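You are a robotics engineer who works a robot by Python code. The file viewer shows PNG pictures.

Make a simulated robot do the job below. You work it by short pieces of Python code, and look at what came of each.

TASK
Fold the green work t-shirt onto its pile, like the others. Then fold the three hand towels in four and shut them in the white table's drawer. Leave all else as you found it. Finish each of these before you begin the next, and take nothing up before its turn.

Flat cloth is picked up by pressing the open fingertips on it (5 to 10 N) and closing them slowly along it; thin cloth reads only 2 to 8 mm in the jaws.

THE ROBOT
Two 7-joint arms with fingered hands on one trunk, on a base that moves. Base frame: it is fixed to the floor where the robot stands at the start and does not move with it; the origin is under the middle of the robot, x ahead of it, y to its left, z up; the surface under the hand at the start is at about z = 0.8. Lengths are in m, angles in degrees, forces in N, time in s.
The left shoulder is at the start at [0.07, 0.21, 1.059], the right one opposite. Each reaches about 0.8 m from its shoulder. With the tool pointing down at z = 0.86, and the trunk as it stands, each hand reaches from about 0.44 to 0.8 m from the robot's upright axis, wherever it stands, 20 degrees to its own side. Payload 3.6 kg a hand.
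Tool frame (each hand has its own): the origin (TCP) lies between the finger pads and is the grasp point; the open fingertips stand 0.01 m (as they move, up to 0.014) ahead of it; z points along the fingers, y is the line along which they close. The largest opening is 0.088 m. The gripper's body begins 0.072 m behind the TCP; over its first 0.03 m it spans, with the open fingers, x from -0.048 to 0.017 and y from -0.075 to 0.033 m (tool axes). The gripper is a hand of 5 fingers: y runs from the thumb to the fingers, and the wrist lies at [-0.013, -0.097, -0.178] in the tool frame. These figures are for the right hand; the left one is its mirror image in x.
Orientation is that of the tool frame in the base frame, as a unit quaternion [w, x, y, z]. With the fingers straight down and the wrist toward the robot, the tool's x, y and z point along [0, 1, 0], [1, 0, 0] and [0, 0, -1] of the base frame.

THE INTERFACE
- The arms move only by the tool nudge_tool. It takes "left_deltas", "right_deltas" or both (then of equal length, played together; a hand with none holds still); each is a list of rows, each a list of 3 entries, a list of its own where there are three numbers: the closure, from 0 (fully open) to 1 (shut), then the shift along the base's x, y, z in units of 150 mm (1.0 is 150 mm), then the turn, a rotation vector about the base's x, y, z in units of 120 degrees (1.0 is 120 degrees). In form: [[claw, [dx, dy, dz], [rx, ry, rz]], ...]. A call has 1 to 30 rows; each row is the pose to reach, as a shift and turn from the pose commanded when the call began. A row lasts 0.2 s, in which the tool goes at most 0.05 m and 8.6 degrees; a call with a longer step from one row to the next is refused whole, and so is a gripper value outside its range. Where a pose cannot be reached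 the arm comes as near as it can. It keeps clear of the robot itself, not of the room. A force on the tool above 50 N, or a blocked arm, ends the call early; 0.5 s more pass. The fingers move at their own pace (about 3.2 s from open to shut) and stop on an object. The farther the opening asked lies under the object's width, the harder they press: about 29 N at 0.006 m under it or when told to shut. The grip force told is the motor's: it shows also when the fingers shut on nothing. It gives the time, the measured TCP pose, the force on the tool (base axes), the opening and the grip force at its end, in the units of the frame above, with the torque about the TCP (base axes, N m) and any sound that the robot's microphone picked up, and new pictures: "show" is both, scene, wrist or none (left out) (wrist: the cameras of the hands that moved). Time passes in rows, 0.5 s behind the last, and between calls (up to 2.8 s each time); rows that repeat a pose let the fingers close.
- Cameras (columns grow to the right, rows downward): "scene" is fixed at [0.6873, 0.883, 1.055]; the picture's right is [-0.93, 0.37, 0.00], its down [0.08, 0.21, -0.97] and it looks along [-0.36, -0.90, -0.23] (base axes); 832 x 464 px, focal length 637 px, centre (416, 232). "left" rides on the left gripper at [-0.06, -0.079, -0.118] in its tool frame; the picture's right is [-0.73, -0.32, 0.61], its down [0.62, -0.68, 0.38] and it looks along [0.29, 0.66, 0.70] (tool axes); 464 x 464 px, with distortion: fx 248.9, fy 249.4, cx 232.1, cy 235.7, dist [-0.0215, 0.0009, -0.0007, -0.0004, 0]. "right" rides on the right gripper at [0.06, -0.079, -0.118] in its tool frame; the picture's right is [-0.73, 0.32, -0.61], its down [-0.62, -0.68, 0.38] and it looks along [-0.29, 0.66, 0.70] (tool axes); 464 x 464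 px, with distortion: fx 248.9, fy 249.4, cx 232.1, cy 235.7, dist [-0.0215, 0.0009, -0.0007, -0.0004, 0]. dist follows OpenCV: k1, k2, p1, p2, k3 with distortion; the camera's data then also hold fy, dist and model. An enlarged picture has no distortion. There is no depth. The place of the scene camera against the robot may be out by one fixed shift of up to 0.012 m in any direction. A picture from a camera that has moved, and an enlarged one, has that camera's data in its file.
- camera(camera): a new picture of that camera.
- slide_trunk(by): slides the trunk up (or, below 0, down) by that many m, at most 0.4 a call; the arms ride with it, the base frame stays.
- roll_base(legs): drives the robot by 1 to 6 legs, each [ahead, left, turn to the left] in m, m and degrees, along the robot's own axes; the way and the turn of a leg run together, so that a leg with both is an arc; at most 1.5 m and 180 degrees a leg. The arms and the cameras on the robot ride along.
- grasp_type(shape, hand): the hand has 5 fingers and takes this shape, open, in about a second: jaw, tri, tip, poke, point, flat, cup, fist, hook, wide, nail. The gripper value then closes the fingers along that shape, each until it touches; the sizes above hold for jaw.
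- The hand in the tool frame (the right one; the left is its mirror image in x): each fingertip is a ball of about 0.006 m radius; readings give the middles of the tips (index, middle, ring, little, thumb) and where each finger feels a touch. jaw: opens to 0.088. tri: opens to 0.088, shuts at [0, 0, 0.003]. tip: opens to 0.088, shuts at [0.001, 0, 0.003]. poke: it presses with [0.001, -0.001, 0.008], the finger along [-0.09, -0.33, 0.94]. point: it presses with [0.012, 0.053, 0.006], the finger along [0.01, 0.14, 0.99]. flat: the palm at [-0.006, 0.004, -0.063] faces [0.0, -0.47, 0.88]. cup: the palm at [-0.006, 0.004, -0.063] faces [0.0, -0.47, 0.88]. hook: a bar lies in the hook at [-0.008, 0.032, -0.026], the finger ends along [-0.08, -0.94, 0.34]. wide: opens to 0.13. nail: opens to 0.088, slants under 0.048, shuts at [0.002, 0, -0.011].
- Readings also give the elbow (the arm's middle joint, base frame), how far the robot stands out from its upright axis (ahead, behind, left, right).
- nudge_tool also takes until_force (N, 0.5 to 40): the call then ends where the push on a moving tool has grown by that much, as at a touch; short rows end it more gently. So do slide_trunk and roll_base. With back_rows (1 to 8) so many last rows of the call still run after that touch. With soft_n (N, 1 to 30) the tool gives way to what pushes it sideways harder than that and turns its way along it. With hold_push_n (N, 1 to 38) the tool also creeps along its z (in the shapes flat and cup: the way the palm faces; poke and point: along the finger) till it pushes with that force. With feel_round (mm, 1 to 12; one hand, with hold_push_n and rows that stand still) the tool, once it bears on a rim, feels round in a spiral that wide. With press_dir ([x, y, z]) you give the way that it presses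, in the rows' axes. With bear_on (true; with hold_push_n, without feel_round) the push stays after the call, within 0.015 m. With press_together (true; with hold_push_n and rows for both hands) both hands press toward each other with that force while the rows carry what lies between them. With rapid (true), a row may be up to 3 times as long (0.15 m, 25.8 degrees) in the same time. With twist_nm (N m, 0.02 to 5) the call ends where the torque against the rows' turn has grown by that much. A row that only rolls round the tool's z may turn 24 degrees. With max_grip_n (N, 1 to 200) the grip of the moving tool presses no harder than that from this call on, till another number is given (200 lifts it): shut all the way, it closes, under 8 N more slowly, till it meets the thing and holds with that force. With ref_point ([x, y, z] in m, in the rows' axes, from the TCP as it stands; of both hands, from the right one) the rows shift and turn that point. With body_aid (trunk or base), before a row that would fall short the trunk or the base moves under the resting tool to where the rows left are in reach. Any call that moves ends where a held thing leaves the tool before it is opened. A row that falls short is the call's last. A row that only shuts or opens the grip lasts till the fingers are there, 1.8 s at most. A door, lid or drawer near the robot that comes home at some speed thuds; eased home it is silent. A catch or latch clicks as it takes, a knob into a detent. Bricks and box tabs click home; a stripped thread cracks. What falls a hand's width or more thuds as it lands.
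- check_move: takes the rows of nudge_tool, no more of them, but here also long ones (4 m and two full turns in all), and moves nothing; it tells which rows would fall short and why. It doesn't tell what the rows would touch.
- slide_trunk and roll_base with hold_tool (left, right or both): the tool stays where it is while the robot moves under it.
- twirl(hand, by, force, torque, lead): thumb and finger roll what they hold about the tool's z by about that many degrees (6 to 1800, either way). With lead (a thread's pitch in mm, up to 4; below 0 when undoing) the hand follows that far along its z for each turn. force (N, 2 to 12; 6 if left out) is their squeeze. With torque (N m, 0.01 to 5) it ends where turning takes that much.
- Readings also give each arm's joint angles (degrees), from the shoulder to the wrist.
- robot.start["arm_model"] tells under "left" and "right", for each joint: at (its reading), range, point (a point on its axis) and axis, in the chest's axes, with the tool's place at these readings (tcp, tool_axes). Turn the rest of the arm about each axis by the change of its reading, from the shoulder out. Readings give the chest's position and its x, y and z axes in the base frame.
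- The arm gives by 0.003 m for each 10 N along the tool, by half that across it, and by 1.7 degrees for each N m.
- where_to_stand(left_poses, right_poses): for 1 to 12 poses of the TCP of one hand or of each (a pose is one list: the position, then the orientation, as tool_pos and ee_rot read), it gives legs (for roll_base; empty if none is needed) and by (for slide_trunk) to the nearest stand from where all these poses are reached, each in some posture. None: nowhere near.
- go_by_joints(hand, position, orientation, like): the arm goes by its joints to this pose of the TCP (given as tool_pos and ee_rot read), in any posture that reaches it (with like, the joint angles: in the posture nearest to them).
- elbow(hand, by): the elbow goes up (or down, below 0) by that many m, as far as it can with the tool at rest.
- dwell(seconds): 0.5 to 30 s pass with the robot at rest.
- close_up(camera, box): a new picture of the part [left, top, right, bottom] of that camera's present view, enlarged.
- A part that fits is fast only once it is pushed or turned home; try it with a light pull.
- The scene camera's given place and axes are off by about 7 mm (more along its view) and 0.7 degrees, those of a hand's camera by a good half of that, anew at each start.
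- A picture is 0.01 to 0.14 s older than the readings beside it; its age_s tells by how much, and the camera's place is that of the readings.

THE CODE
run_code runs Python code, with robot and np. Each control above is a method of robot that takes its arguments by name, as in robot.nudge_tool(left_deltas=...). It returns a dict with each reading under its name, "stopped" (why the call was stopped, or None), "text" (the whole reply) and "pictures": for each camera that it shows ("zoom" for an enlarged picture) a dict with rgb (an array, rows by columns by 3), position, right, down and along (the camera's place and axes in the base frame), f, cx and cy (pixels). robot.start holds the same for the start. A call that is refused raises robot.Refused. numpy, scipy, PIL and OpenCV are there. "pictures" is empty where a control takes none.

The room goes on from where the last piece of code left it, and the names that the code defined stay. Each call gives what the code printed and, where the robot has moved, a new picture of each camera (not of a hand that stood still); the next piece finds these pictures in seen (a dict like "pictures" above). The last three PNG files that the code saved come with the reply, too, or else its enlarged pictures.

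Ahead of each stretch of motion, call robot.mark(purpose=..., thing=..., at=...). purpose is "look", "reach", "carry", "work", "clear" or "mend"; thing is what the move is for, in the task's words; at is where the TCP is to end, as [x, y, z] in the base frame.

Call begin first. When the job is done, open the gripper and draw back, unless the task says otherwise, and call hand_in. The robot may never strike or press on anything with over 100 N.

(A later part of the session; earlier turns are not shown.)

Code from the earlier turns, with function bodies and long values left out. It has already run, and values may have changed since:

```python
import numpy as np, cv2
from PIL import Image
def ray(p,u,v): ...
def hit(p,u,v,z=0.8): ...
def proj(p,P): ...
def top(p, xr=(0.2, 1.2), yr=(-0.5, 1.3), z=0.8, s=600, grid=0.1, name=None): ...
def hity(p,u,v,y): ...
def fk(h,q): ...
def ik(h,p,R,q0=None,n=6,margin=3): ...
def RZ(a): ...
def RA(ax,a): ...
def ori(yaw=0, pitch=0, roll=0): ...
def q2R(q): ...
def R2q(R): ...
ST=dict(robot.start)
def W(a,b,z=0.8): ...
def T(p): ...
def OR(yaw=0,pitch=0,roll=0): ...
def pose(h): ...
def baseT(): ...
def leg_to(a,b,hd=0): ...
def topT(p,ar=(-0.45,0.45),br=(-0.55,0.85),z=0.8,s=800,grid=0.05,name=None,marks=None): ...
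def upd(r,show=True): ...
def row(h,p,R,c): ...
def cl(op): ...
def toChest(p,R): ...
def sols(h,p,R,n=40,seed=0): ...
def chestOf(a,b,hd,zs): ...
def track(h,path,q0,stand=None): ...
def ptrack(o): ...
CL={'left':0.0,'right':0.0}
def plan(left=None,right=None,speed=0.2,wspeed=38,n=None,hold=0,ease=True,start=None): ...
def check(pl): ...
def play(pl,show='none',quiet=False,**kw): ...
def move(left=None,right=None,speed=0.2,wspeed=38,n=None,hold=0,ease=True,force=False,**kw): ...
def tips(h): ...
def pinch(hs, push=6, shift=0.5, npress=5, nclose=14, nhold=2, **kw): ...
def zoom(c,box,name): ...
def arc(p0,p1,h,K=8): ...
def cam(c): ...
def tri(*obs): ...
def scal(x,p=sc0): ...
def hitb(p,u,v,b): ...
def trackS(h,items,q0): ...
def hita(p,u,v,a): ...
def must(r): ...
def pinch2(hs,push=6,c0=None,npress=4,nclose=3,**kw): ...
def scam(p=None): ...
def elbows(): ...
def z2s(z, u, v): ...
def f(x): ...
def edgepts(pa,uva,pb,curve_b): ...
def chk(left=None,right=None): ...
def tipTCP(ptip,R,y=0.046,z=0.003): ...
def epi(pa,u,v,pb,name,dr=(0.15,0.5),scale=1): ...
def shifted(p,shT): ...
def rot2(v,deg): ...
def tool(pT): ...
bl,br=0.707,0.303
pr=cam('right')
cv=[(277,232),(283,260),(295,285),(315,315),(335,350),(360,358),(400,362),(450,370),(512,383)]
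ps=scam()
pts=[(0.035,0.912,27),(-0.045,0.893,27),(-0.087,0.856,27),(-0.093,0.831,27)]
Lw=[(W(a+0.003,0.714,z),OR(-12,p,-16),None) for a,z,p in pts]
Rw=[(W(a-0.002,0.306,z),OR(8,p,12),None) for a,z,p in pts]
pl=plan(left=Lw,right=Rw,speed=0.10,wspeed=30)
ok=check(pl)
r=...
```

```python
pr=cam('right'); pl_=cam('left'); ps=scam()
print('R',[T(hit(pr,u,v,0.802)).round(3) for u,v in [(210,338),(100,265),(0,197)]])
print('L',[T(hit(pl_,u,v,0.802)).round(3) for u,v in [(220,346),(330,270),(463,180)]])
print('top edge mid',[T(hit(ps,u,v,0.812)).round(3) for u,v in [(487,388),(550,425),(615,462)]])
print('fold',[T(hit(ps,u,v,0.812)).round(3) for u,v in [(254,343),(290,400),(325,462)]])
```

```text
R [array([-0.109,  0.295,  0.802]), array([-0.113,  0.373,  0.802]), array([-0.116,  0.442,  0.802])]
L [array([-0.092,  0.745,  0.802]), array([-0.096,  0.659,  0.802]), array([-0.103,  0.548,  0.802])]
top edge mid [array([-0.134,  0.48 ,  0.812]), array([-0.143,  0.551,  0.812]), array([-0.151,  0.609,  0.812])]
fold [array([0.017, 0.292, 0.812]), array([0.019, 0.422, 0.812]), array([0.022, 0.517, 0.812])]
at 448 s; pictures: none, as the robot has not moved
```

```python
RL=OR(-12,27,-16); RR_=OR(8,27,12)
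Lw=[(W(-0.075,0.720,0.831),RL,1.0),(W(-0.076,0.720,0.831),RL,0.66),(W(-0.115,0.725,0.845),RL,0.62),(W(-0.14,0.73,0.93),OR(-20,15,-10),0.5)]
Rw=[(W(-0.091,0.308,0.831),RR_,1.0),(W(-0.092,0.308,0.831),RR_,0.66),(W(-0.13,0.303,0.845),RR_,0.62),(W(-0.17,0.28,0.93),OR(20,10,8),0.5)]
pl1=plan(left=Lw[:1],right=Rw[:1],speed=0.03,n=3,ease=False)
st={h:(w[0][0],w[0][1]) for h,w in (('left',Lw),('right',Rw))}
pl2=plan(left=Lw[1:2],right=Rw[1:2],n=5,hold=2,ease=False,start=st)
CL0=dict(CL); CL.update(left=0.66,right=0.66)
st={h:(w[1][0],w[1][1]) for h,w in (('left',Lw),('right',Rw))}
pl3=plan(left=Lw[2:],right=Rw[2:],speed=0.09,start=st); CL.update(CL0)
pl={h:pl1[h]+pl2[h]+pl3[h] for h in pl1}
ok=check(pl); print(ok,len(pl['left']))
if ok:
    robot.mark(purpose='clear',thing='orange hand towel, first fold',at=Lw[-1][0].tolist())
    r=play(pl); must(r)
```

```text
True 19
t 454.6 stopped: None | base [-0.479  0.508  0.   ] chest z 1.392
   left [-0.1402  0.7307  0.9285] F [-0.8, 0.4, 0.1] op 0.0432 g 0.0 q [31, 71, -96, 115, -52, -29, 123]
   right [-0.1695  0.2794  0.9292] F [0.6, -0.4, -0.7] op 0.0428 g 0.1 q [-26, 62, -30, 120, -9, -21, 62]
   # left joints allow a turn about the tool's z of: [20.0, -70.0]
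   # right joints allow a turn about the tool's z of: [90.0, -30.0]
   # stops so far: 1
at 455 s; pictures: scene, right, left
```

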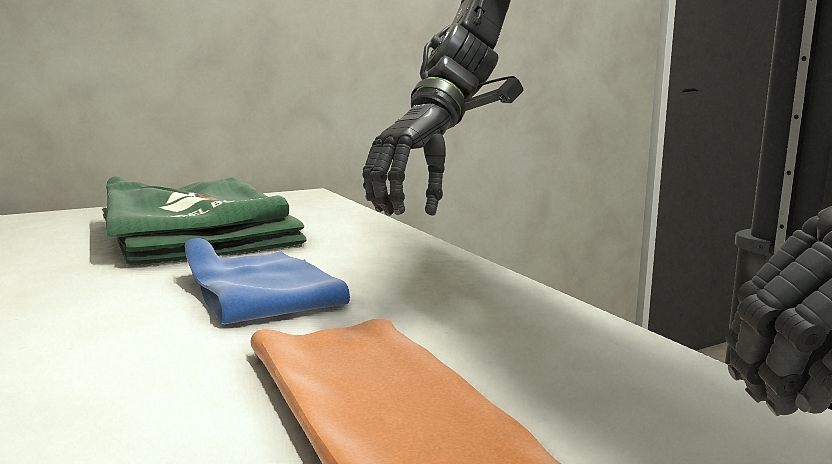

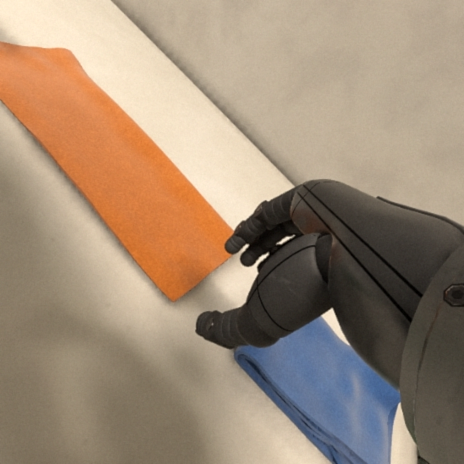

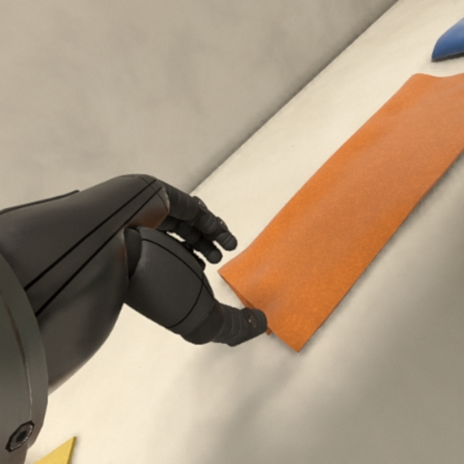

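```python
pr=cam('right'); pl_=cam('left'); ps=scam()
I1=topT(pl_,ar=(-0.22,0.12),br=(0.2,0.82),z=0.81,s=1400); I2=topT(pr,ar=(-0.22,0.12),br=(0.2,0.82),z=0.81,s=1400)
Image.fromarray(np.vstack([np.array(I1),np.array(I2)])).save('top.png')
zl=zoom('left',[190,230,330,370],'zl.png')
```

```text
at 455 s; pictures: top.png, zl.png
```

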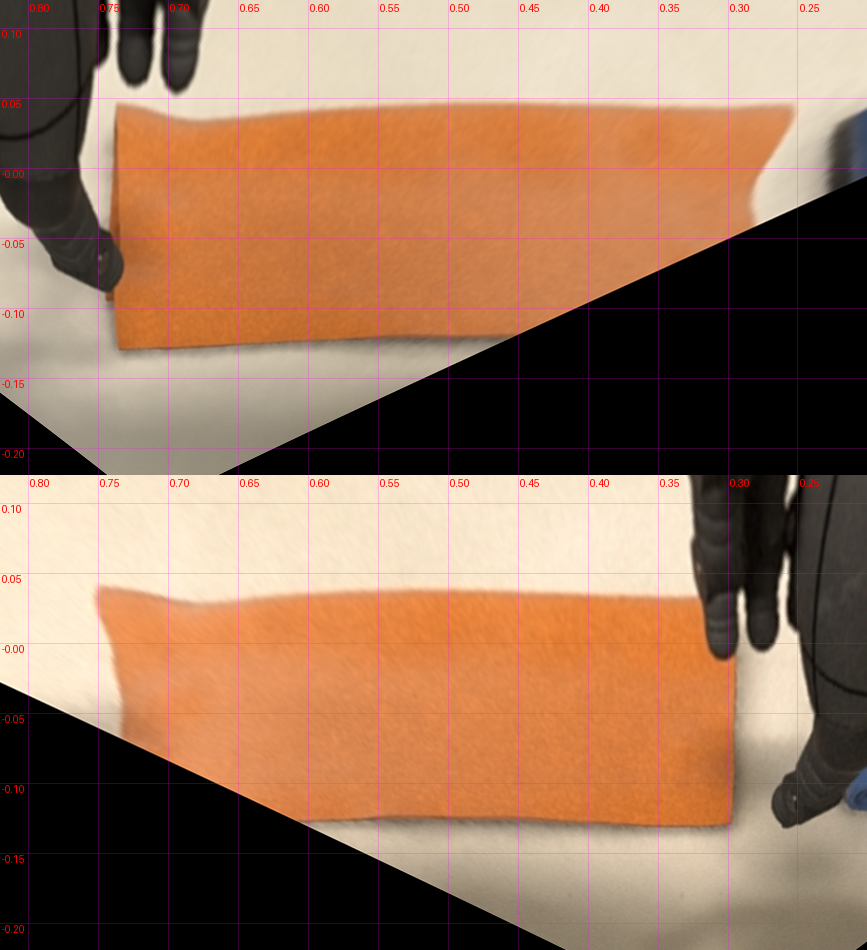

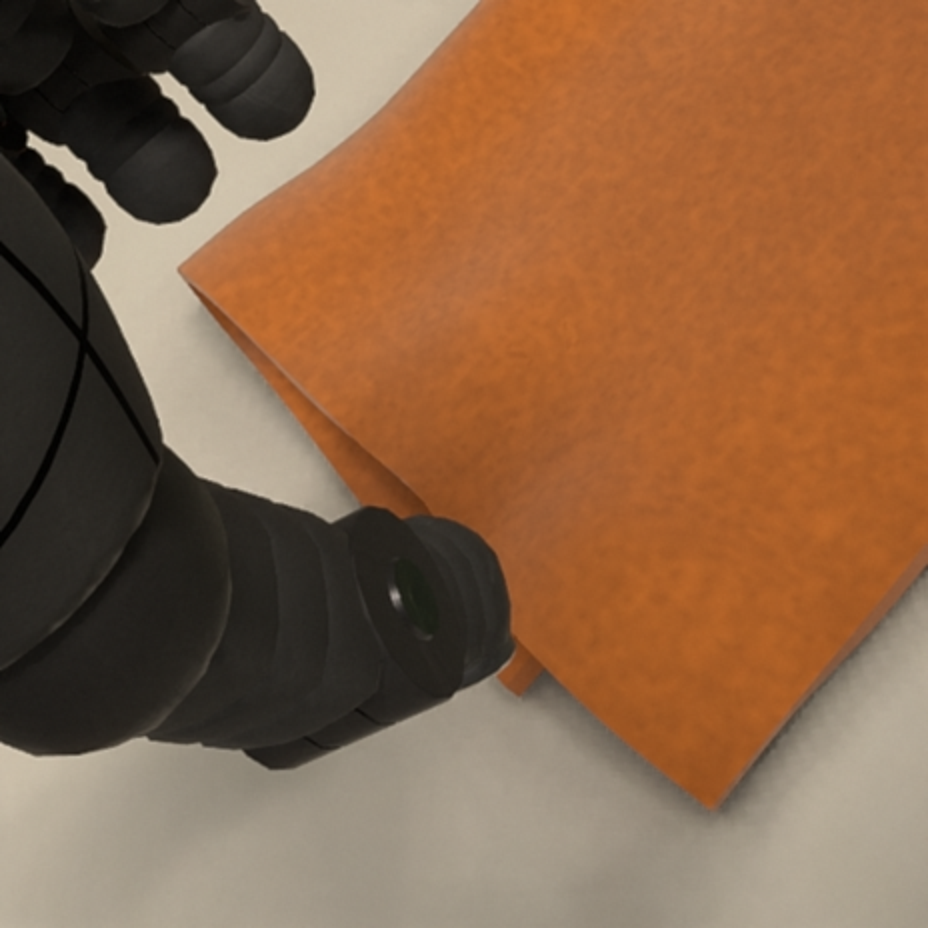

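```python
Pp=np.array([-0.04,0.686,0.819]); Rp=OR(-90,0,0)
Lw=[(W(-0.085,0.71,0.925),OR(-58,6,-4),0.3),(W(-0.042,0.688,0.87),OR(-88,0,0),0.22),(W(*Pp),Rp,0.22)]
Rw=[(W(-0.16,0.24,0.97),OR(45,0,4),0.4),(W(-0.12,0.2,1.0),OR(72,-10,0),0.25),(W(-0.11,0.19,1.0),OR(78,-14,0),0.2)]
pl=plan(left=Lw,right=Rw,speed=0.12,wspeed=35); print(check(pl))
for h in ('left','right'): print(h); ptrack(track(h,[(x[0],x[1]) for x in pl[h][1::3]+pl[h][-1:]],ST[h+'_joint angles']))
```

```text
True
left
     [ 23  71 -83 113 -45 -18 110] margin 31 err 0.0 0.0
     [  56   65 -111  105  -24   -3   88] margin 36 err 0.0 0.0
     [  57   56 -104   93  -63   19  115] margin 43 err 0.0 0.0
     [ 48  42 -91  72 -66  39  95] margin 42 err 0.0 0.0
     [ 41  34 -84  56 -64  43  83] margin 38 err 0.0 0.0
     [ 40  34 -82  56 -66  44  83] margin 37 err 0.0 0.0
right
     [-18  69 -39 121  -7 -21  64] margin 23 err 0.0 0.0
     [  4  79 -57 122  28 -16  31] margin 22 err 0.0 0.0
     [ 13  81 -55 119  76 -28 -24] margin 25 err 0.0 0.0
     [ 25  77 -56 112  87 -48 -49] margin 32 err 0.0 0.0
     [ 35  76 -65 109  87 -52 -53] margin 29 err 0.0 0.0
     [ 40  76 -70 109  88 -51 -53] margin 30 err 0.0 0.0
at 455 s; pictures: scene
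```

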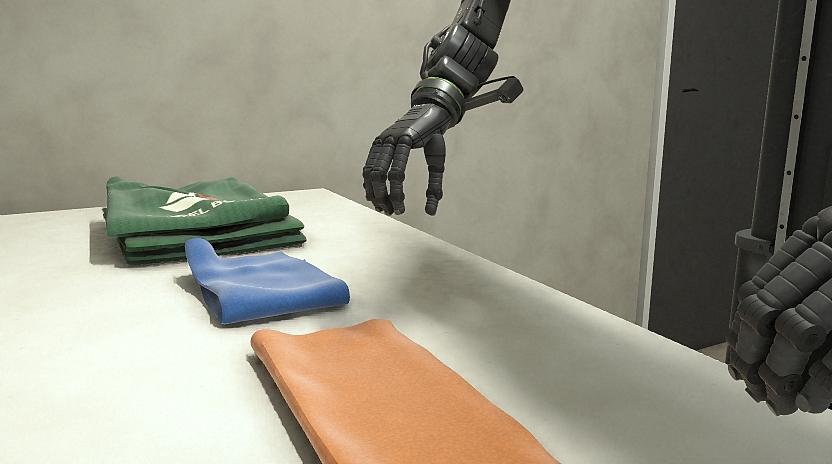

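```python
q0=[40,34,-82,56,-66,44,83]
p1=[(W(-0.04,0.655,0.83),OR(-90,0)),(W(-0.04,0.63,0.88),OR(-90,-10)),(W(-0.04,0.585,0.918),OR(-90,-20))]
o=track('left',p1,q0); ptrack(o)
# after the base shift of -0.13: same as targets +0.13 in b
p2=[(W(-0.04,0.43+0.13,0.905),OR(-90,-30)),(W(-0.04,0.40+0.13,0.88),OR(-90,-42)),(W(-0.04,0.383+0.13,0.853),OR(-90,-50))]
ptrack(track('left',p2,o[-1][0]))
print('no base shift')
p2=[(W(-0.04,0.5,0.92),OR(-90,-25)),(W(-0.04,0.43,0.905),OR(-90,-30)),(W(-0.04,0.40,0.88),OR(-90,-42)),(W(-0.04,0.383,0.853),OR(-90,-50))]
ptrack(track('left',p2,o[-1][0]))
```

```text
     [ 41  33 -82  61 -71  42  91] margin 39 err 0.0 0.0
     [ 48  35 -86  78 -97  45 125] margin 36 err 0.0 0.0
     [  53   29  -88   84 -112   57  146] margin 24 err 0.0 0.0
     [  57   18  -95   77 -115   62  154] margin 18 err 0.0 0.0
     [  59    2 -106   59 -113   65  158] margin 14 err 0.0 0.0
     [  53  -13 -107   33 -114   68  150] margin 10 err 0.0 0.0
no base shift
     [  56   12  -92   74 -115   62  155] margin 17 err 0.0 0.0
     [  57   -6  -97   54 -113   63  155] margin 17 err 0.0 0.0
     [  50  -22  -90   27 -125   65  148] margin 1 err 0.005 5.0
     [  46  -22  -90   28 -134   59  152] margin 1 err 0.015 15.9
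at 455 s; pictures: none, as the robot has not moved
```

```python
Lw=[(W(-0.11,0.715,0.935),OR(-42,-12,2),0.35),(W(-0.07,0.70,0.915),OR(-75,-10,6),0.25),(W(-0.042,0.688,0.865),OR(-89,-1,0),0.22),(W(*Pp),Rp,0.22)]
Rw=[(W(-0.16,0.25,0.96),OR(42,0,4),0.4),(W(-0.14,0.22,0.99),OR(62,-6,2),0.3),(W(-0.12,0.2,1.0),OR(74,-11,0),0.22),(W(-0.11,0.19,1.0),OR(80,-14,0),0.2)]
pl=plan(left=Lw,right=Rw,speed=0.12,wspeed=35); ok=check(pl); print(ok)
ptrack(track('left',[(x[0],x[1]) for x in pl['left'][1::3]+pl['left'][-1:]],ST['left_joint angles']))
if ok:
    robot.mark(purpose='reach',thing='orange hand towel, left end of the strip',at=W(*Pp).tolist())
    r=play(pl); must(r)
    r=pinch(['left'],push=9,shift=0.42,npress=5,nclose=13,nhold=3); must(r)
```

```text
True
     [ 29  71 -89 116 -31 -24 100] margin 28 err 0.0 0.0
     [ 43  66 -93 116  23 -33  44] margin 28 err 0.0 0.0
     [ 46  60 -89 111  44 -39  11] margin 33 err 0.0 0.0
     [ 45  55 -86 102  63 -37 -25] margin 42 err 0.0 0.0
     [ 36  40 -70  71  98 -48 -81] margin 33 err 0.0 0.0
     [ 33  32 -67  56 101 -50 -94] margin 31 err 0.0 0.0
     [ 33  32 -66  56 100 -50 -94] margin 31 err 0.0 0.0
t 459.3 stopped: None | base [-0.479  0.508  0.   ] chest z 1.3925
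   left [-0.0401  0.6851  0.8194] F [0.2, 0.7, 1.0] op 0.0689 g 0.0 q [48, 34, -99, 58, 129, -37, -100]
   right [-0.1096  0.1907  1.0004] F [-0.1, -0.9, 0.8] op 0.0707 g 0.1 q [39, 76, -69, 110, 89, -52, -55]
   # left joints allow a turn about the tool's z of: [50.0, -70.0]
   # right joints allow a turn about the tool's z of: [90.0, -120.0]
   # stops so far: 1
t 464.1 stopped: None | base [-0.479  0.508  0.   ] chest z 1.3925
   left [-0.0401  0.6575  0.8146] F [-1.7, 2.5, 10.8] op 0.0094 g 29.5 q [48, 31, -99, 57, 128, -36, -98]
   right [-0.1103  0.1905  0.9999] F [0.1, -1.0, 1.0] op 0.0707 g 0.1 q [39, 76, -69, 109, 89, -52, -55]
   # left joints allow a turn about the tool's z of: [40.0, -60.0]
   # stops so far: 1
at 464 s; pictures: scene, right, left
```

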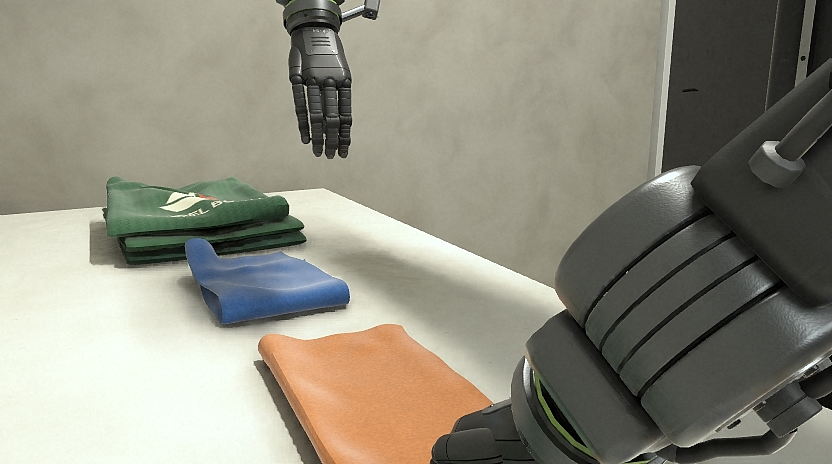

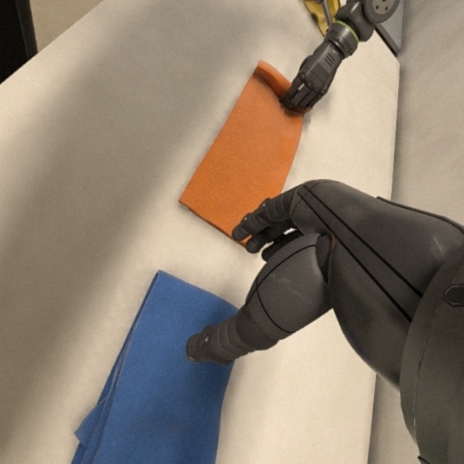

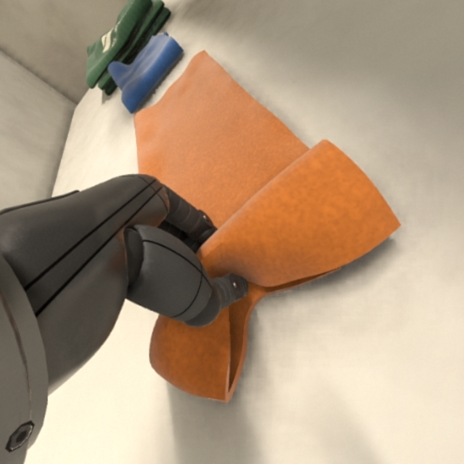

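```python
robot.mark(purpose='work',thing='orange hand towel: second fold',at=W(-0.04,0.395,0.853).tolist())
r=move(left=[(W(-0.04,0.645,0.86),OR(-90,-6),None),(W(-0.04,0.62,0.898),OR(-90,-13),None),(W(-0.04,0.585,0.918),OR(-90,-20),None)],speed=0.09); must(r)
pr=cam('right'); I=topT(pr,ar=(-0.22,0.12),br=(0.2,0.82),z=0.81,s=1400,name='top.png')
```

```text
t 466.9 stopped: None | base [-0.479  0.508  0.   ] chest z 1.3927
   left [-0.0397  0.5845  0.9149] F [0.2, 0.8, -0.3] op 0.0031 g 29.0 q [77, 22, -126, 85, 89, -33, -26]
   right [-0.1097  0.1901  0.9997] F [0.2, -0.7, 0.8] op 0.0707 g 0.0 q [39, 76, -69, 110, 89, -52, -55]
   # left joints allow a turn about the tool's z of: [70.0, 0.0]
   # stops so far: 1
at 467 s; pictures: scene, left, top.png
```

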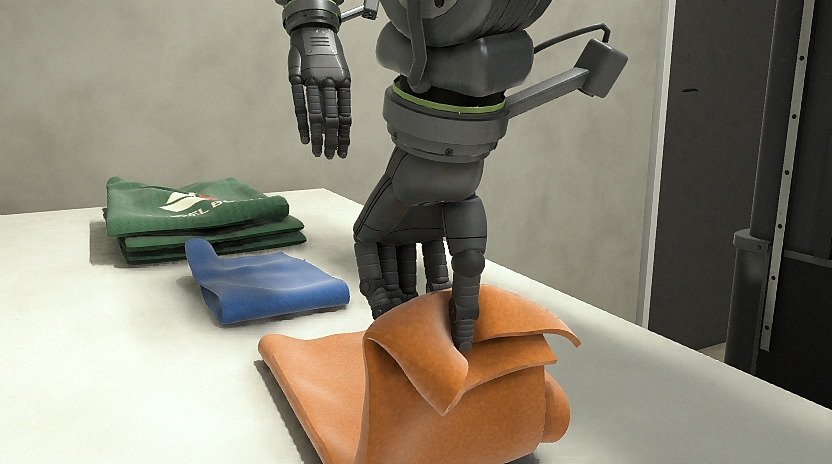

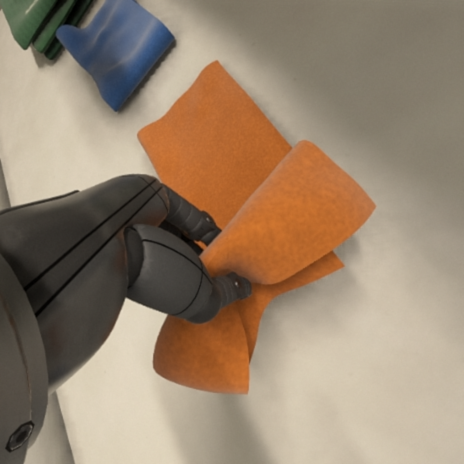

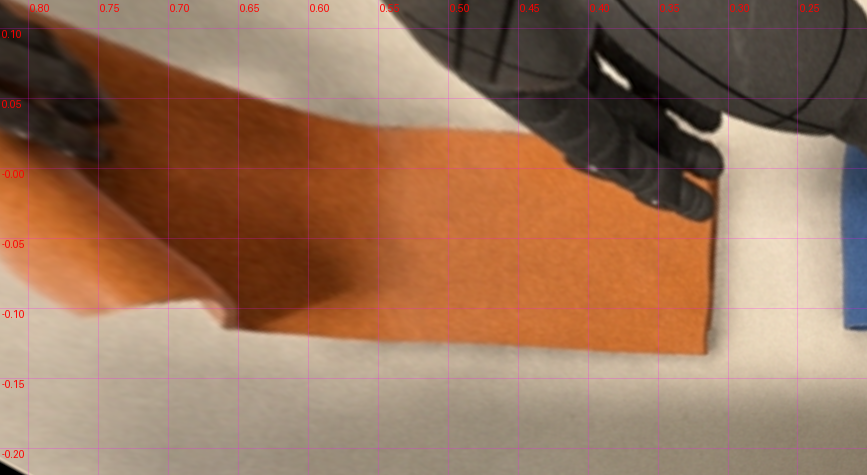

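```python
r=upd(robot.roll_base(legs=[leg_to(-0.479,0.378,0)])); must(r)
Lw=[(W(-0.044,0.43,0.903),OR(-90,-31),None),(W(-0.046,0.405,0.878),OR(-90,-42),None),(W(-0.046,0.397,0.853),OR(-90,-50),None)]
pl=plan(left=Lw,speed=0.07,wspeed=22); ok=check(pl); print(ok)
if ok: r=play(pl); must(r)
```

```text
t 469.1 stopped: None | base [-0.479  0.374  0.2  ] chest z 1.3927
   left [-0.0403  0.4566  0.9144] F [0.3, 1.1, 0.6] op 0.0031 g 28.7 q [77, 22, -126, 85, 89, -33, -26]
   right [-0.1101  0.0621  1.0002] F [0.2, -0.2, 0.6] op 0.0707 g 0.1 q [39, 76, -69, 110, 89, -52, -55]
   # stops so far: 1
True
t 471.3 stopped: None | base [-0.479  0.374  0.2  ] chest z 1.3931
   left [-0.0463  0.3961  0.8526] F [0.5, 2.4, -0.3] op 0.0002 g 28.9 q [56, -9, -114, 43, 71, -66, -24]
   right [-0.1102  0.0611  0.9998] F [0.0, -0.3, 0.6] op 0.0707 g 0.1 q [39, 76, -69, 110, 89, -52, -55]
   # left joints allow a turn about the tool's z of: [10.0, -70.0]
   # stops so far: 1
at 472 s; pictures: scene, right, left
```

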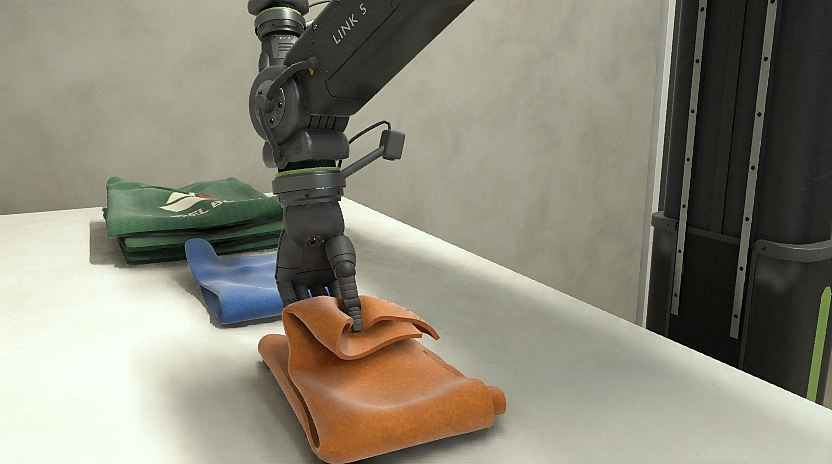

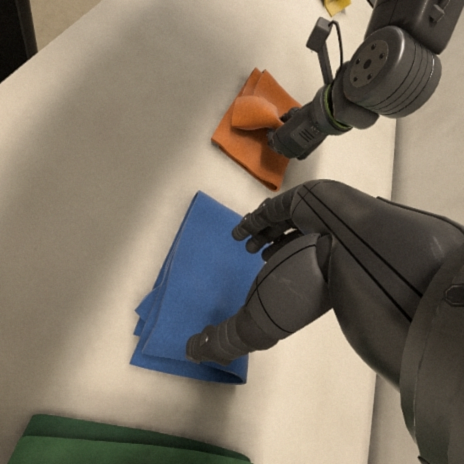

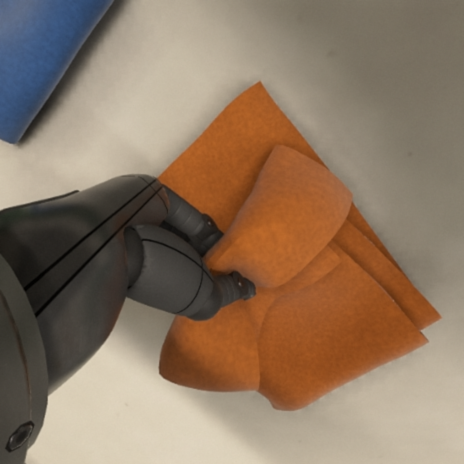

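```python
Rq=OR(-90,-50)
robot.mark(purpose='clear',thing='orange hand towel, second fold',at=W(-0.08,0.52,1.02).tolist())
Lw=[(W(-0.046,0.388,0.855),Rq,0.68),(W(-0.046,0.362,0.878),OR(-90,-46),0.62),(W(-0.055,0.38,0.95),OR(-85,-28),0.55),(W(-0.09,0.56,1.02),OR(-70,-5),0.45)]
pl=plan(left=Lw,speed=0.12,wspeed=35); ok=check(pl); print(ok)
if ok: r=play(pl); must(r)
zs=zoom('scene',[230,270,540,464],'zs.png'); zs_=scam(zs)
```

```text
True
t 476.3 stopped: None | base [-0.479  0.374  0.2  ] chest z 1.3935
   left [-0.0897  0.5612  1.0206] F [-0.4, 0.9, -0.1] op 0.0467 g 0.1 q [49, 65, -79, 118, 73, -44, -20]
   right [-0.1101  0.0618  1.0001] F [-0.1, -0.5, 0.7] op 0.0707 g 0.0 q [39, 76, -69, 109, 89, -52, -55]
   # left joints allow a turn about the tool's z of: [190.0, -70.0]
   # stops so far: 1
at 476 s; pictures: scene, left, zs.png
```

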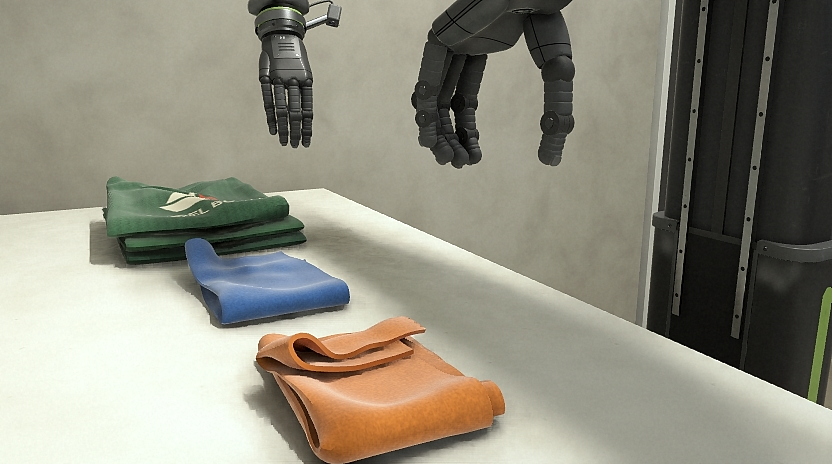

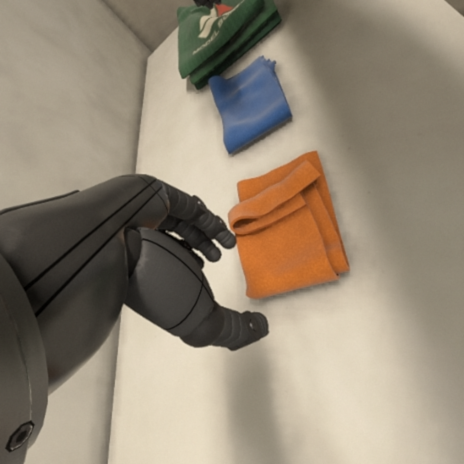

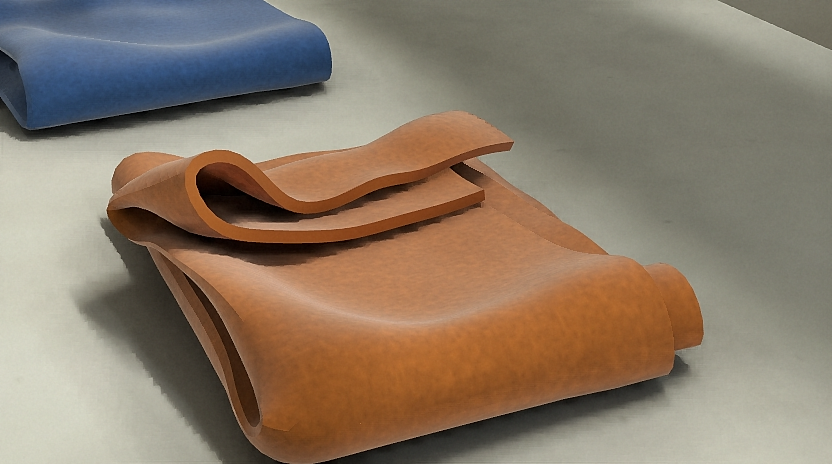

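```python
zl=zoom('left',[210,140,370,300],'zl.png')
```

```text
at 476 s; pictures: zl.png
```

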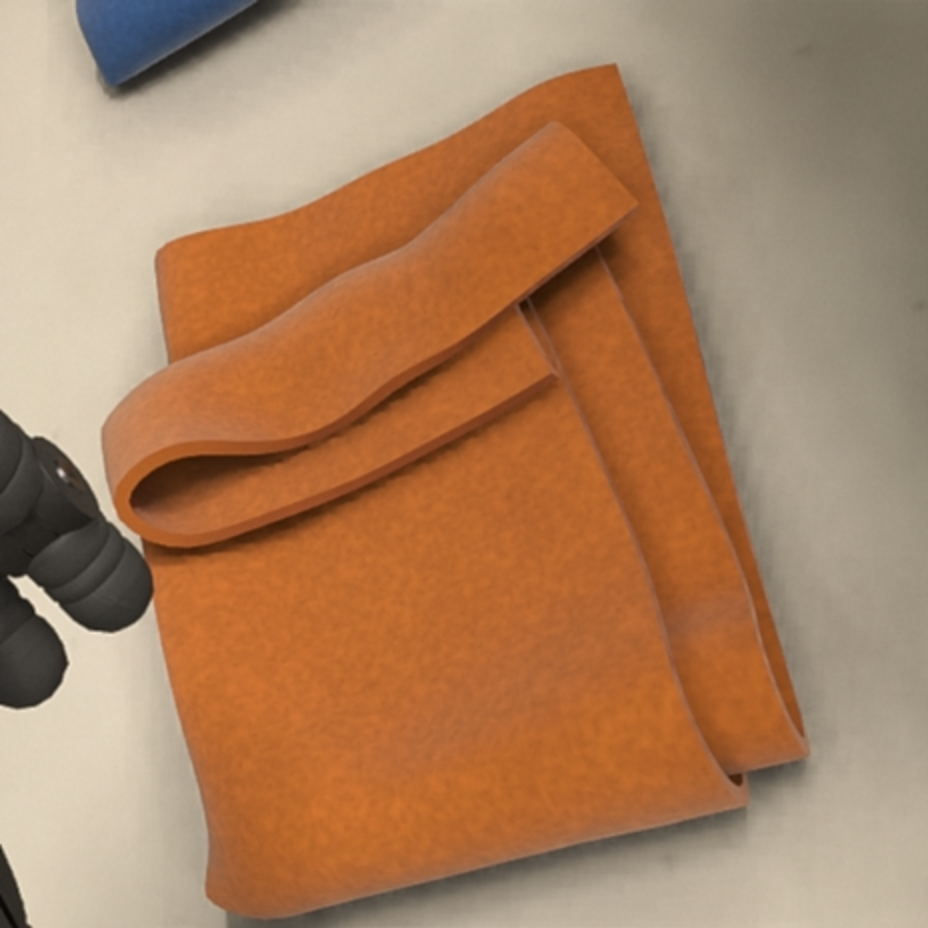

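```python
print('lower near corner',tri((zl,556/2,375/2),(zs_,484,196)))
print('upper near corner',tri((zl,637/2,205/2),(zs_,513,145)))
cv=[(484,196),(420,213),(350,232),(290,236),(240,234),(210,217),(193,185)]
for r in edgepts(zl,[(u/2,v/2) for u,v in [(480,415),(400,455),(300,505),(220,535),(160,538)]],zs_,cv): print('low edge',r)
cv=[(513,145),(440,165),(380,182),(320,205),(285,200),(250,170),(220,155)]
for r in edgepts(zl,[(u/2,v/2) for u,v in [(520,298),(420,370),(310,440),(230,447),(170,452)]],zs_,cv): print('up edge',r)
print('crease near',tri((zl,555/2,123/2),(zs_,455,111)))
print('spine',tri((zl,745/2,795/2),(zs_,673,350)))
print('bottom end',[T(hit(zl,u/2,v/2,0.812)).round(3) for u,v in [(617,65),(400,160),(160,248)]])
print('crease',[T(hit(zl,u/2,v/2,0.835)).round(3) for u,v in [(410,243),(330,285),(170,362)]])
```

```text
lower near corner (array([-0.0991,  0.4098,  0.8248]), [2.1, 3.0])
upper near corner (array([-0.1305,  0.3737,  0.8264]), [2.8, 3.6])
low edge (array([-0.0767,  0.4104,  0.8234]), [0.2, 0.4])
low edge (array([-0.053 ,  0.4122,  0.8232]), [0.1, 0.3])
low edge (array([-0.0237,  0.4177,  0.8284]), [0.3, 0.3])
low edge (array([-0.0018,  0.4213,  0.8355]), [0.1, 0.4])
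low edge (array([0.0106, 0.4218, 0.8471]), [0.1, 0.1])
up edge (array([-0.0957,  0.3852,  0.8287]), [0.2, 0.1])
up edge (array([-0.0663,  0.3953,  0.8317]), [0.2, 0.1])
up edge (array([-0.0322,  0.4026,  0.8328]), [0.1, 0.3])
up edge (array([-0.0145,  0.403 ,  0.8463]), [0.1, 0.0])
up edge (array([-0.0018,  0.4039,  0.8572]), [0.2, 0.2])
crease near (array([-0.1188,  0.3434,  0.8332]), [3.1, 4.1])
spine (array([-0.1107,  0.521 ,  0.8128]), [1.7, 2.4])
bottom end [array([-0.134,  0.315,  0.812]), array([-0.068,  0.309,  0.812]), array([0.018, 0.294, 0.812])]
crease [array([-0.073,  0.358,  0.835]), array([-0.048,  0.359,  0.835]), array([0.007, 0.358, 0.835])]
at 476 s; pictures: none, as the robot has not moved
```

```python
Rs=OR(90,-28); aa=-0.048
tp=[(0.34,0.95),(0.44,0.90),(0.452,0.85),(0.447,0.8255)]
Rw=[(tipTCP(W(aa,b,z),Rs),Rs,0.09) for b,z in tp]
Lw=[(W(-0.11,0.62,1.03),OR(-55,0),0.45),(W(-0.13,0.66,1.04),OR(-40,5),0.45),(W(-0.14,0.675,1.04),OR(-32,5),0.45),(W(-0.14,0.68,1.04),OR(-30,5),0.45)]
pl=plan(left=Lw,right=Rw,speed=0.16); 
tp2=[(0.417,0.8245),(0.392,0.836),(0.367,0.848),(0.34,0.848),(0.327,0.88),(0.325,0.94)]
Rw2=[(tipTCP(W(aa,b,z),Rs),Rs,0.09) for b,z in tp2]
CL0=dict(CL); CL['right']=0.09
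pl2=plan(right=Rw2,speed=0.06,start={'right':(Rw[-1][0],Rs)}); CL.update(CL0)
full={'right':pl['right']+pl2['right'],'left':pl['left']+[pl['left'][-1]]*len(pl2['right'])}
ok=check(full); print(ok,len(full['right']))
if ok:
    robot.mark(purpose='work',thing='orange hand towel: turn the end flat',at=Rw2[-1][0].tolist())
    r=play(pl); must(r)
    r=play(pl2); must(r)
    zs=zoom('scene',[200,250,540,464],'zs.png'); zs_=scam(zs)
```

```text
True 36
t 480.9 stopped: None | base [-0.479  0.374  0.2  ] chest z 1.3935
   left [-0.1401  0.6794  1.0403] F [-0.4, 0.3, 0.3] op 0.0467 g 0.1 q [38, 94, -84, 132, 19, -18, 51]
   right [-0.0481  0.4081  0.8494] F [-0.2, -0.2, 1.7] op 0.0802 g 0.0 q [49, 2, -92, 55, 61, -57, -31]
   # left joints allow a turn about the tool's z of: [0.0, -60.0]
   # right joints allow a turn about the tool's z of: [80.0, -30.0]
   # stops so far: 1
t 485.4 stopped: None | base [-0.479  0.374  0.2  ] chest z 1.3927
   left [-0.1398  0.679   1.0397] F [0.0, 0.7, 0.4] op 0.0467 g 0.1 q [38, 94, -84, 132, 19, -18, 51]
   right [-0.0477  0.2857  0.9646] F [-0.2, -0.8, 1.0] op 0.0801 g 0.1 q [58, 31, -88, 94, 64, -70, -25]
   # right joints allow a turn about the tool's z of: [60.0, -70.0]
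   # stops so far: 1
at 485 s; pictures: scene, right, left, zs.png
```

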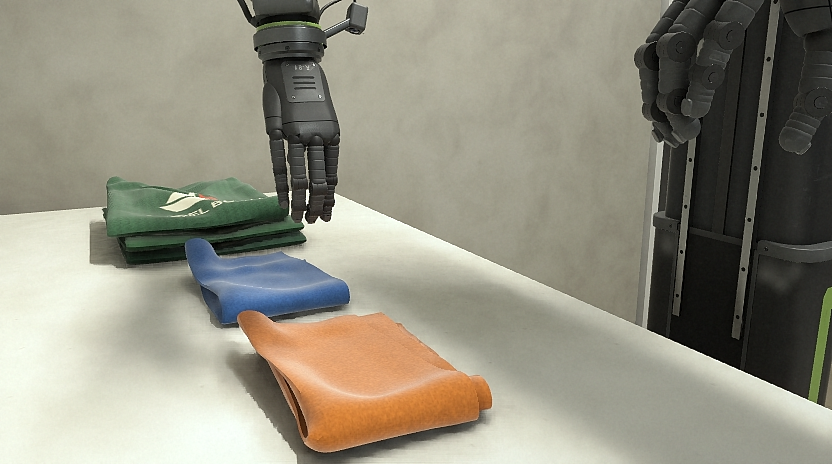

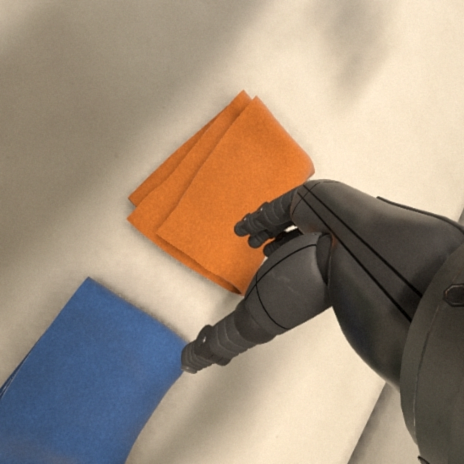

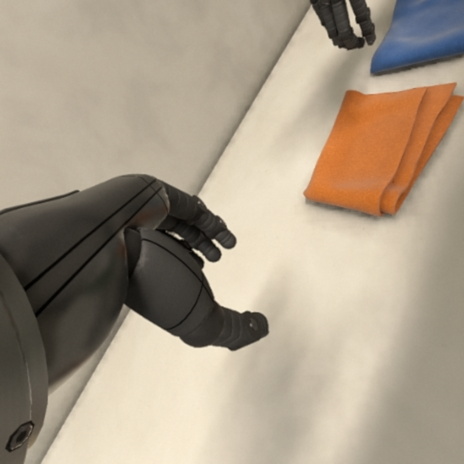

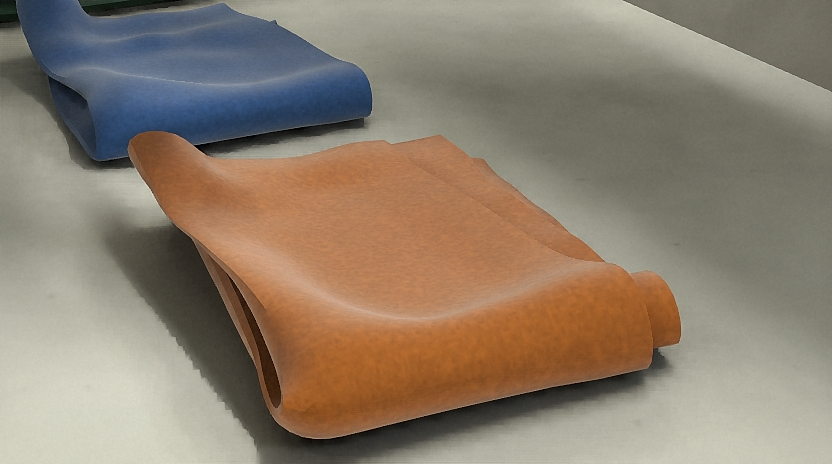

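```python
pr=cam('right'); I=topT(pr,ar=(-0.22,0.12),br=(0.1,0.6),z=0.82,s=1400,name='top_or.png')
robot.mark(purpose='reach',thing='yellow hand towel',at=W(-0.01,1.05,0.82).tolist())
r=upd(robot.roll_base(legs=[leg_to(-0.50,0.78,0)])); must(r)
```

```text
t 488.6 stopped: None | base [-0.502  0.789  0.3  ] chest z 1.3927
   left [-0.1629  1.0873  1.0393] F [-0.4, 0.6, -0.5] op 0.0467 g 0.0 q [38, 94, -84, 132, 19, -18, 51]
   right [-0.069   0.6939  0.9649] F [0.1, -0.9, 1.2] op 0.0801 g 0.2 q [58, 31, -88, 94, 64, -70, -25]
   # stops so far: 1
at 489 s; pictures: scene, right, left, top_or.png
```

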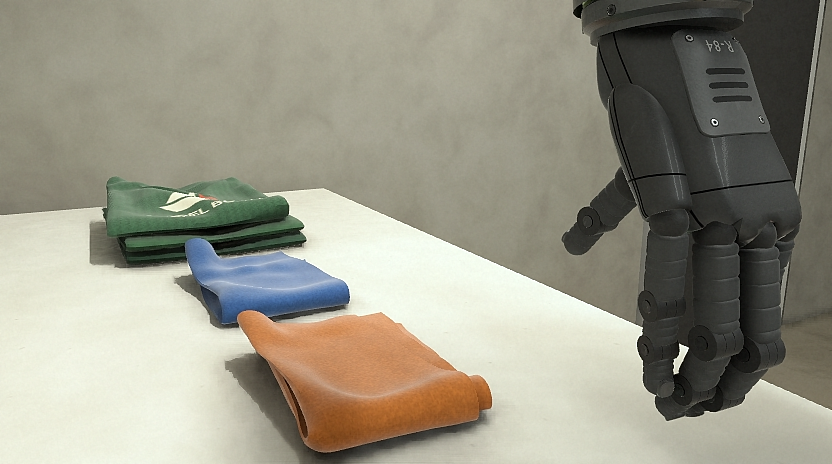

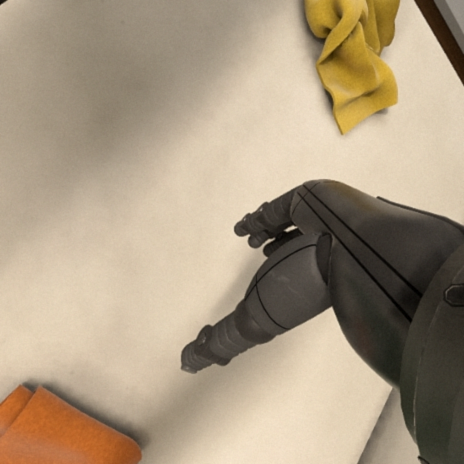

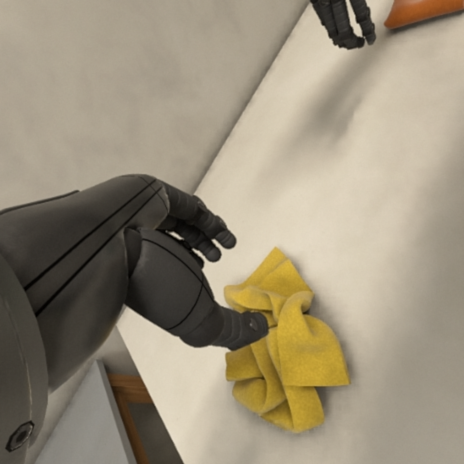

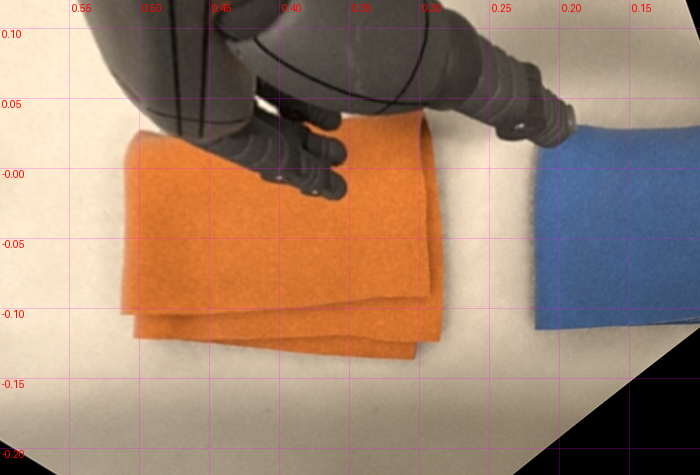

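```python
zl=zoom('left',[185,235,395,445],'zl.png'); zr=zoom('right',[280,0,430,150],'zr.png')
I=topT(zl,ar=(-0.25,0.12),br=(0.95,1.32),z=0.81,s=2200,name='top.png')
```

```text
at 489 s; pictures: zl.png, zr.png, top.png
```

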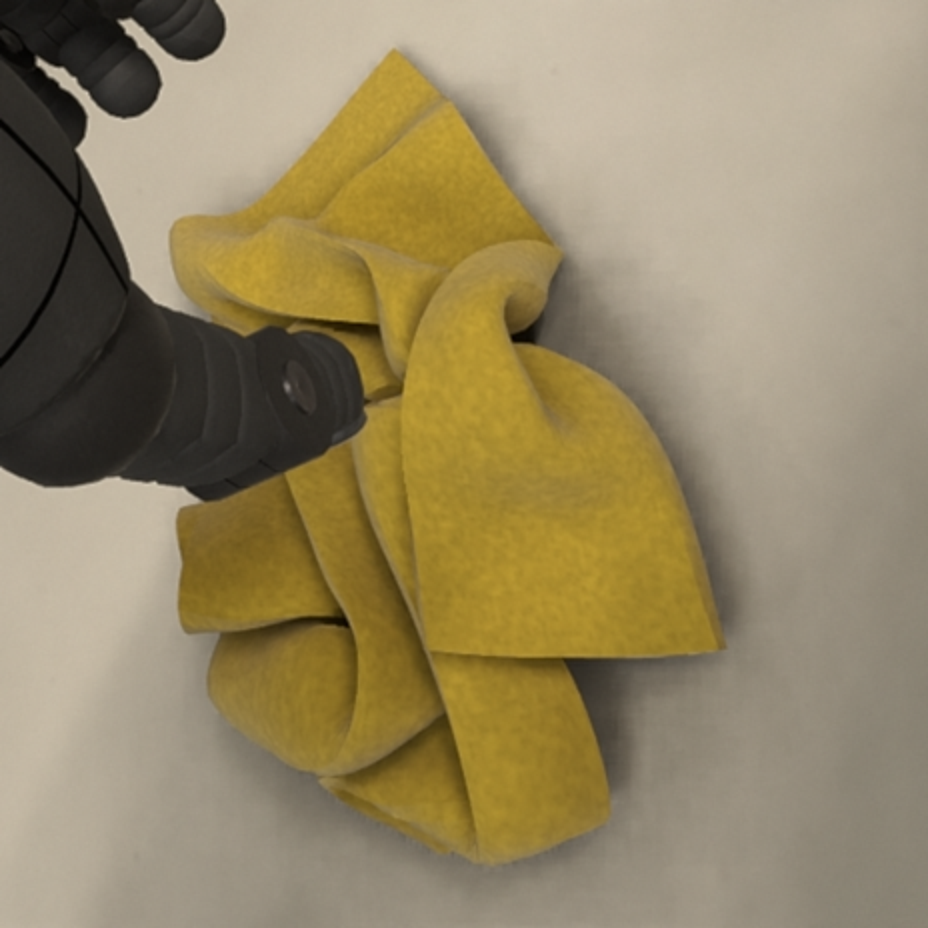

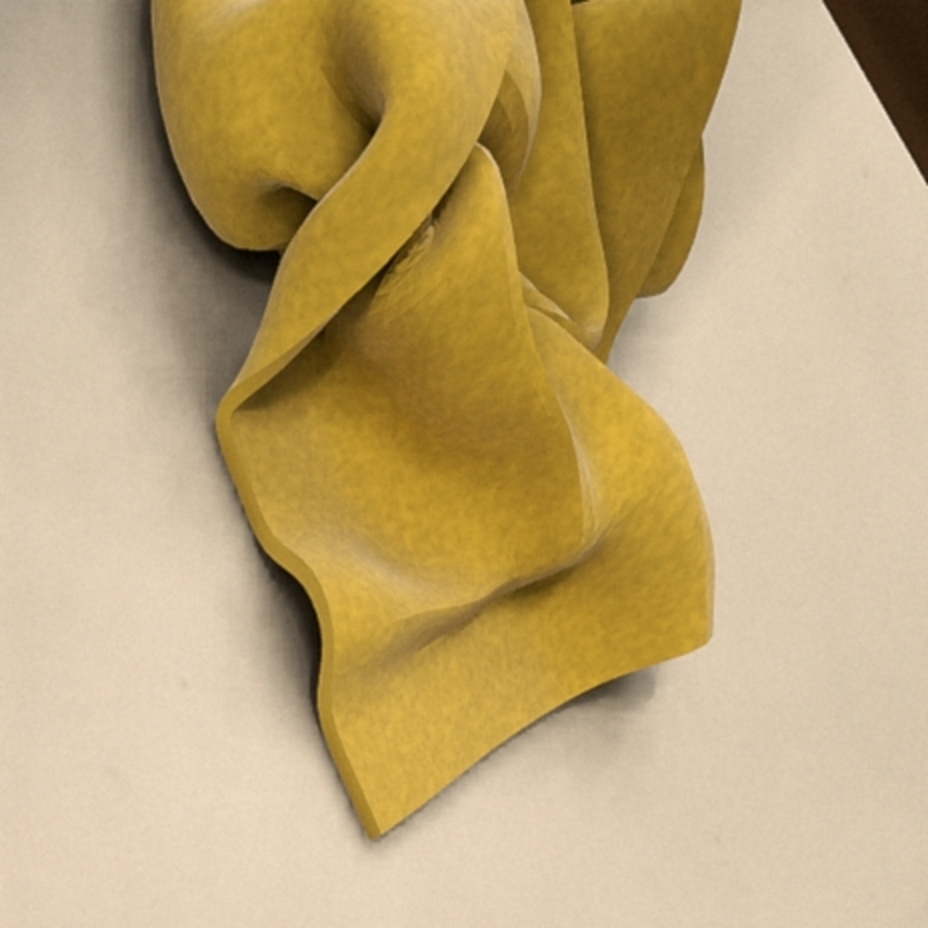

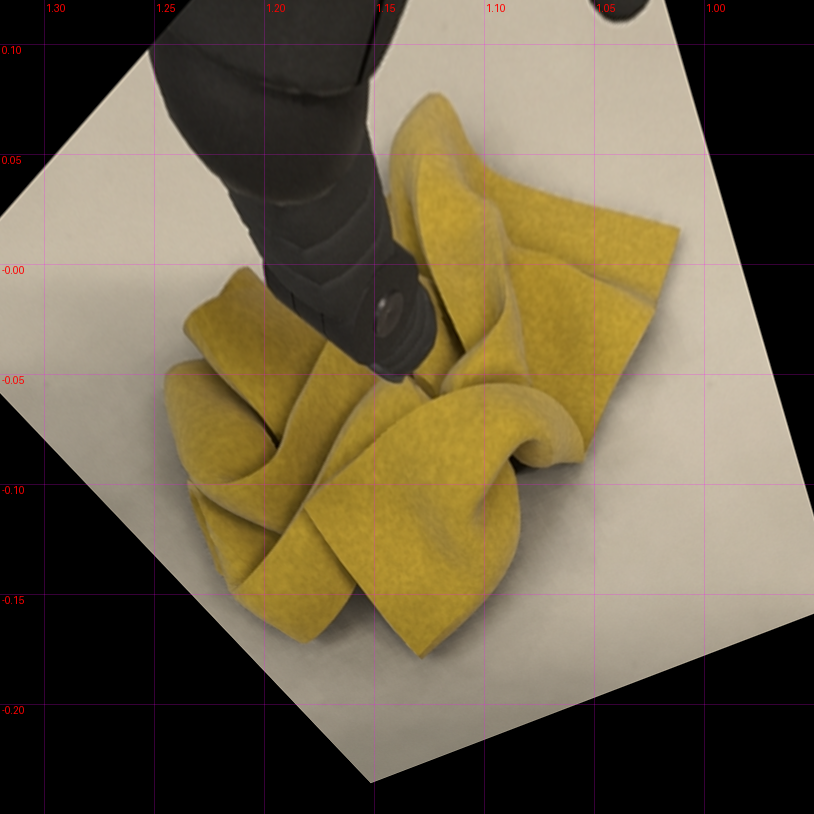

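```python
print('Y1',tri((zl,394/2,50/2),(zr,376/2,836/2)))
print('ridge end',tri((zl,450/2,102/2),(zr,328/2,630/2)))
print('short edge fold',tri((zl,558/2,250/2),(zr,222/2,410/2)))
print('long edge hump',tri((zl,175/2,222/2),(zr,710/2,640/2)))
cv=[(376/2,836/2),(460/2,775/2),(545/2,715/2),(630/2,675/2),(710/2,640/2)]
for r in edgepts(zl,[(u/2,v/2) for u,v in [(340,110),(290,170),(260,200),(230,214)]],zr,cv): print('long',r)
print('ridge top',tri((zl,318/2,222/2),(zr,585/2,545/2)))
```

```text
Y1 (array([0.0174, 1.0105, 0.8048]), [1.5, 2.3])
ridge end (array([-0.0326,  1.0241,  0.8205]), [3.6, 5.1])
short edge fold (array([-0.0884,  1.0545,  0.8081]), [1.8, 2.1])
long edge hump (array([0.0548, 1.1177, 0.8313]), [0.1, 0.1])
long (array([0.0256, 1.0434, 0.8084]), [0.2, 0.2])
long (array([0.0354, 1.0753, 0.8065]), [0.0, 0.1])
long (array([0.0419, 1.0925, 0.8064]), [0.1, 0.1])
long (array([0.0472, 1.1039, 0.8127]), [0.1, 0.1])
ridge top (array([-0.0024,  1.0886,  0.8323]), [9.9, 15.1])
at 489 s; pictures: none, as the robot has not moved
```

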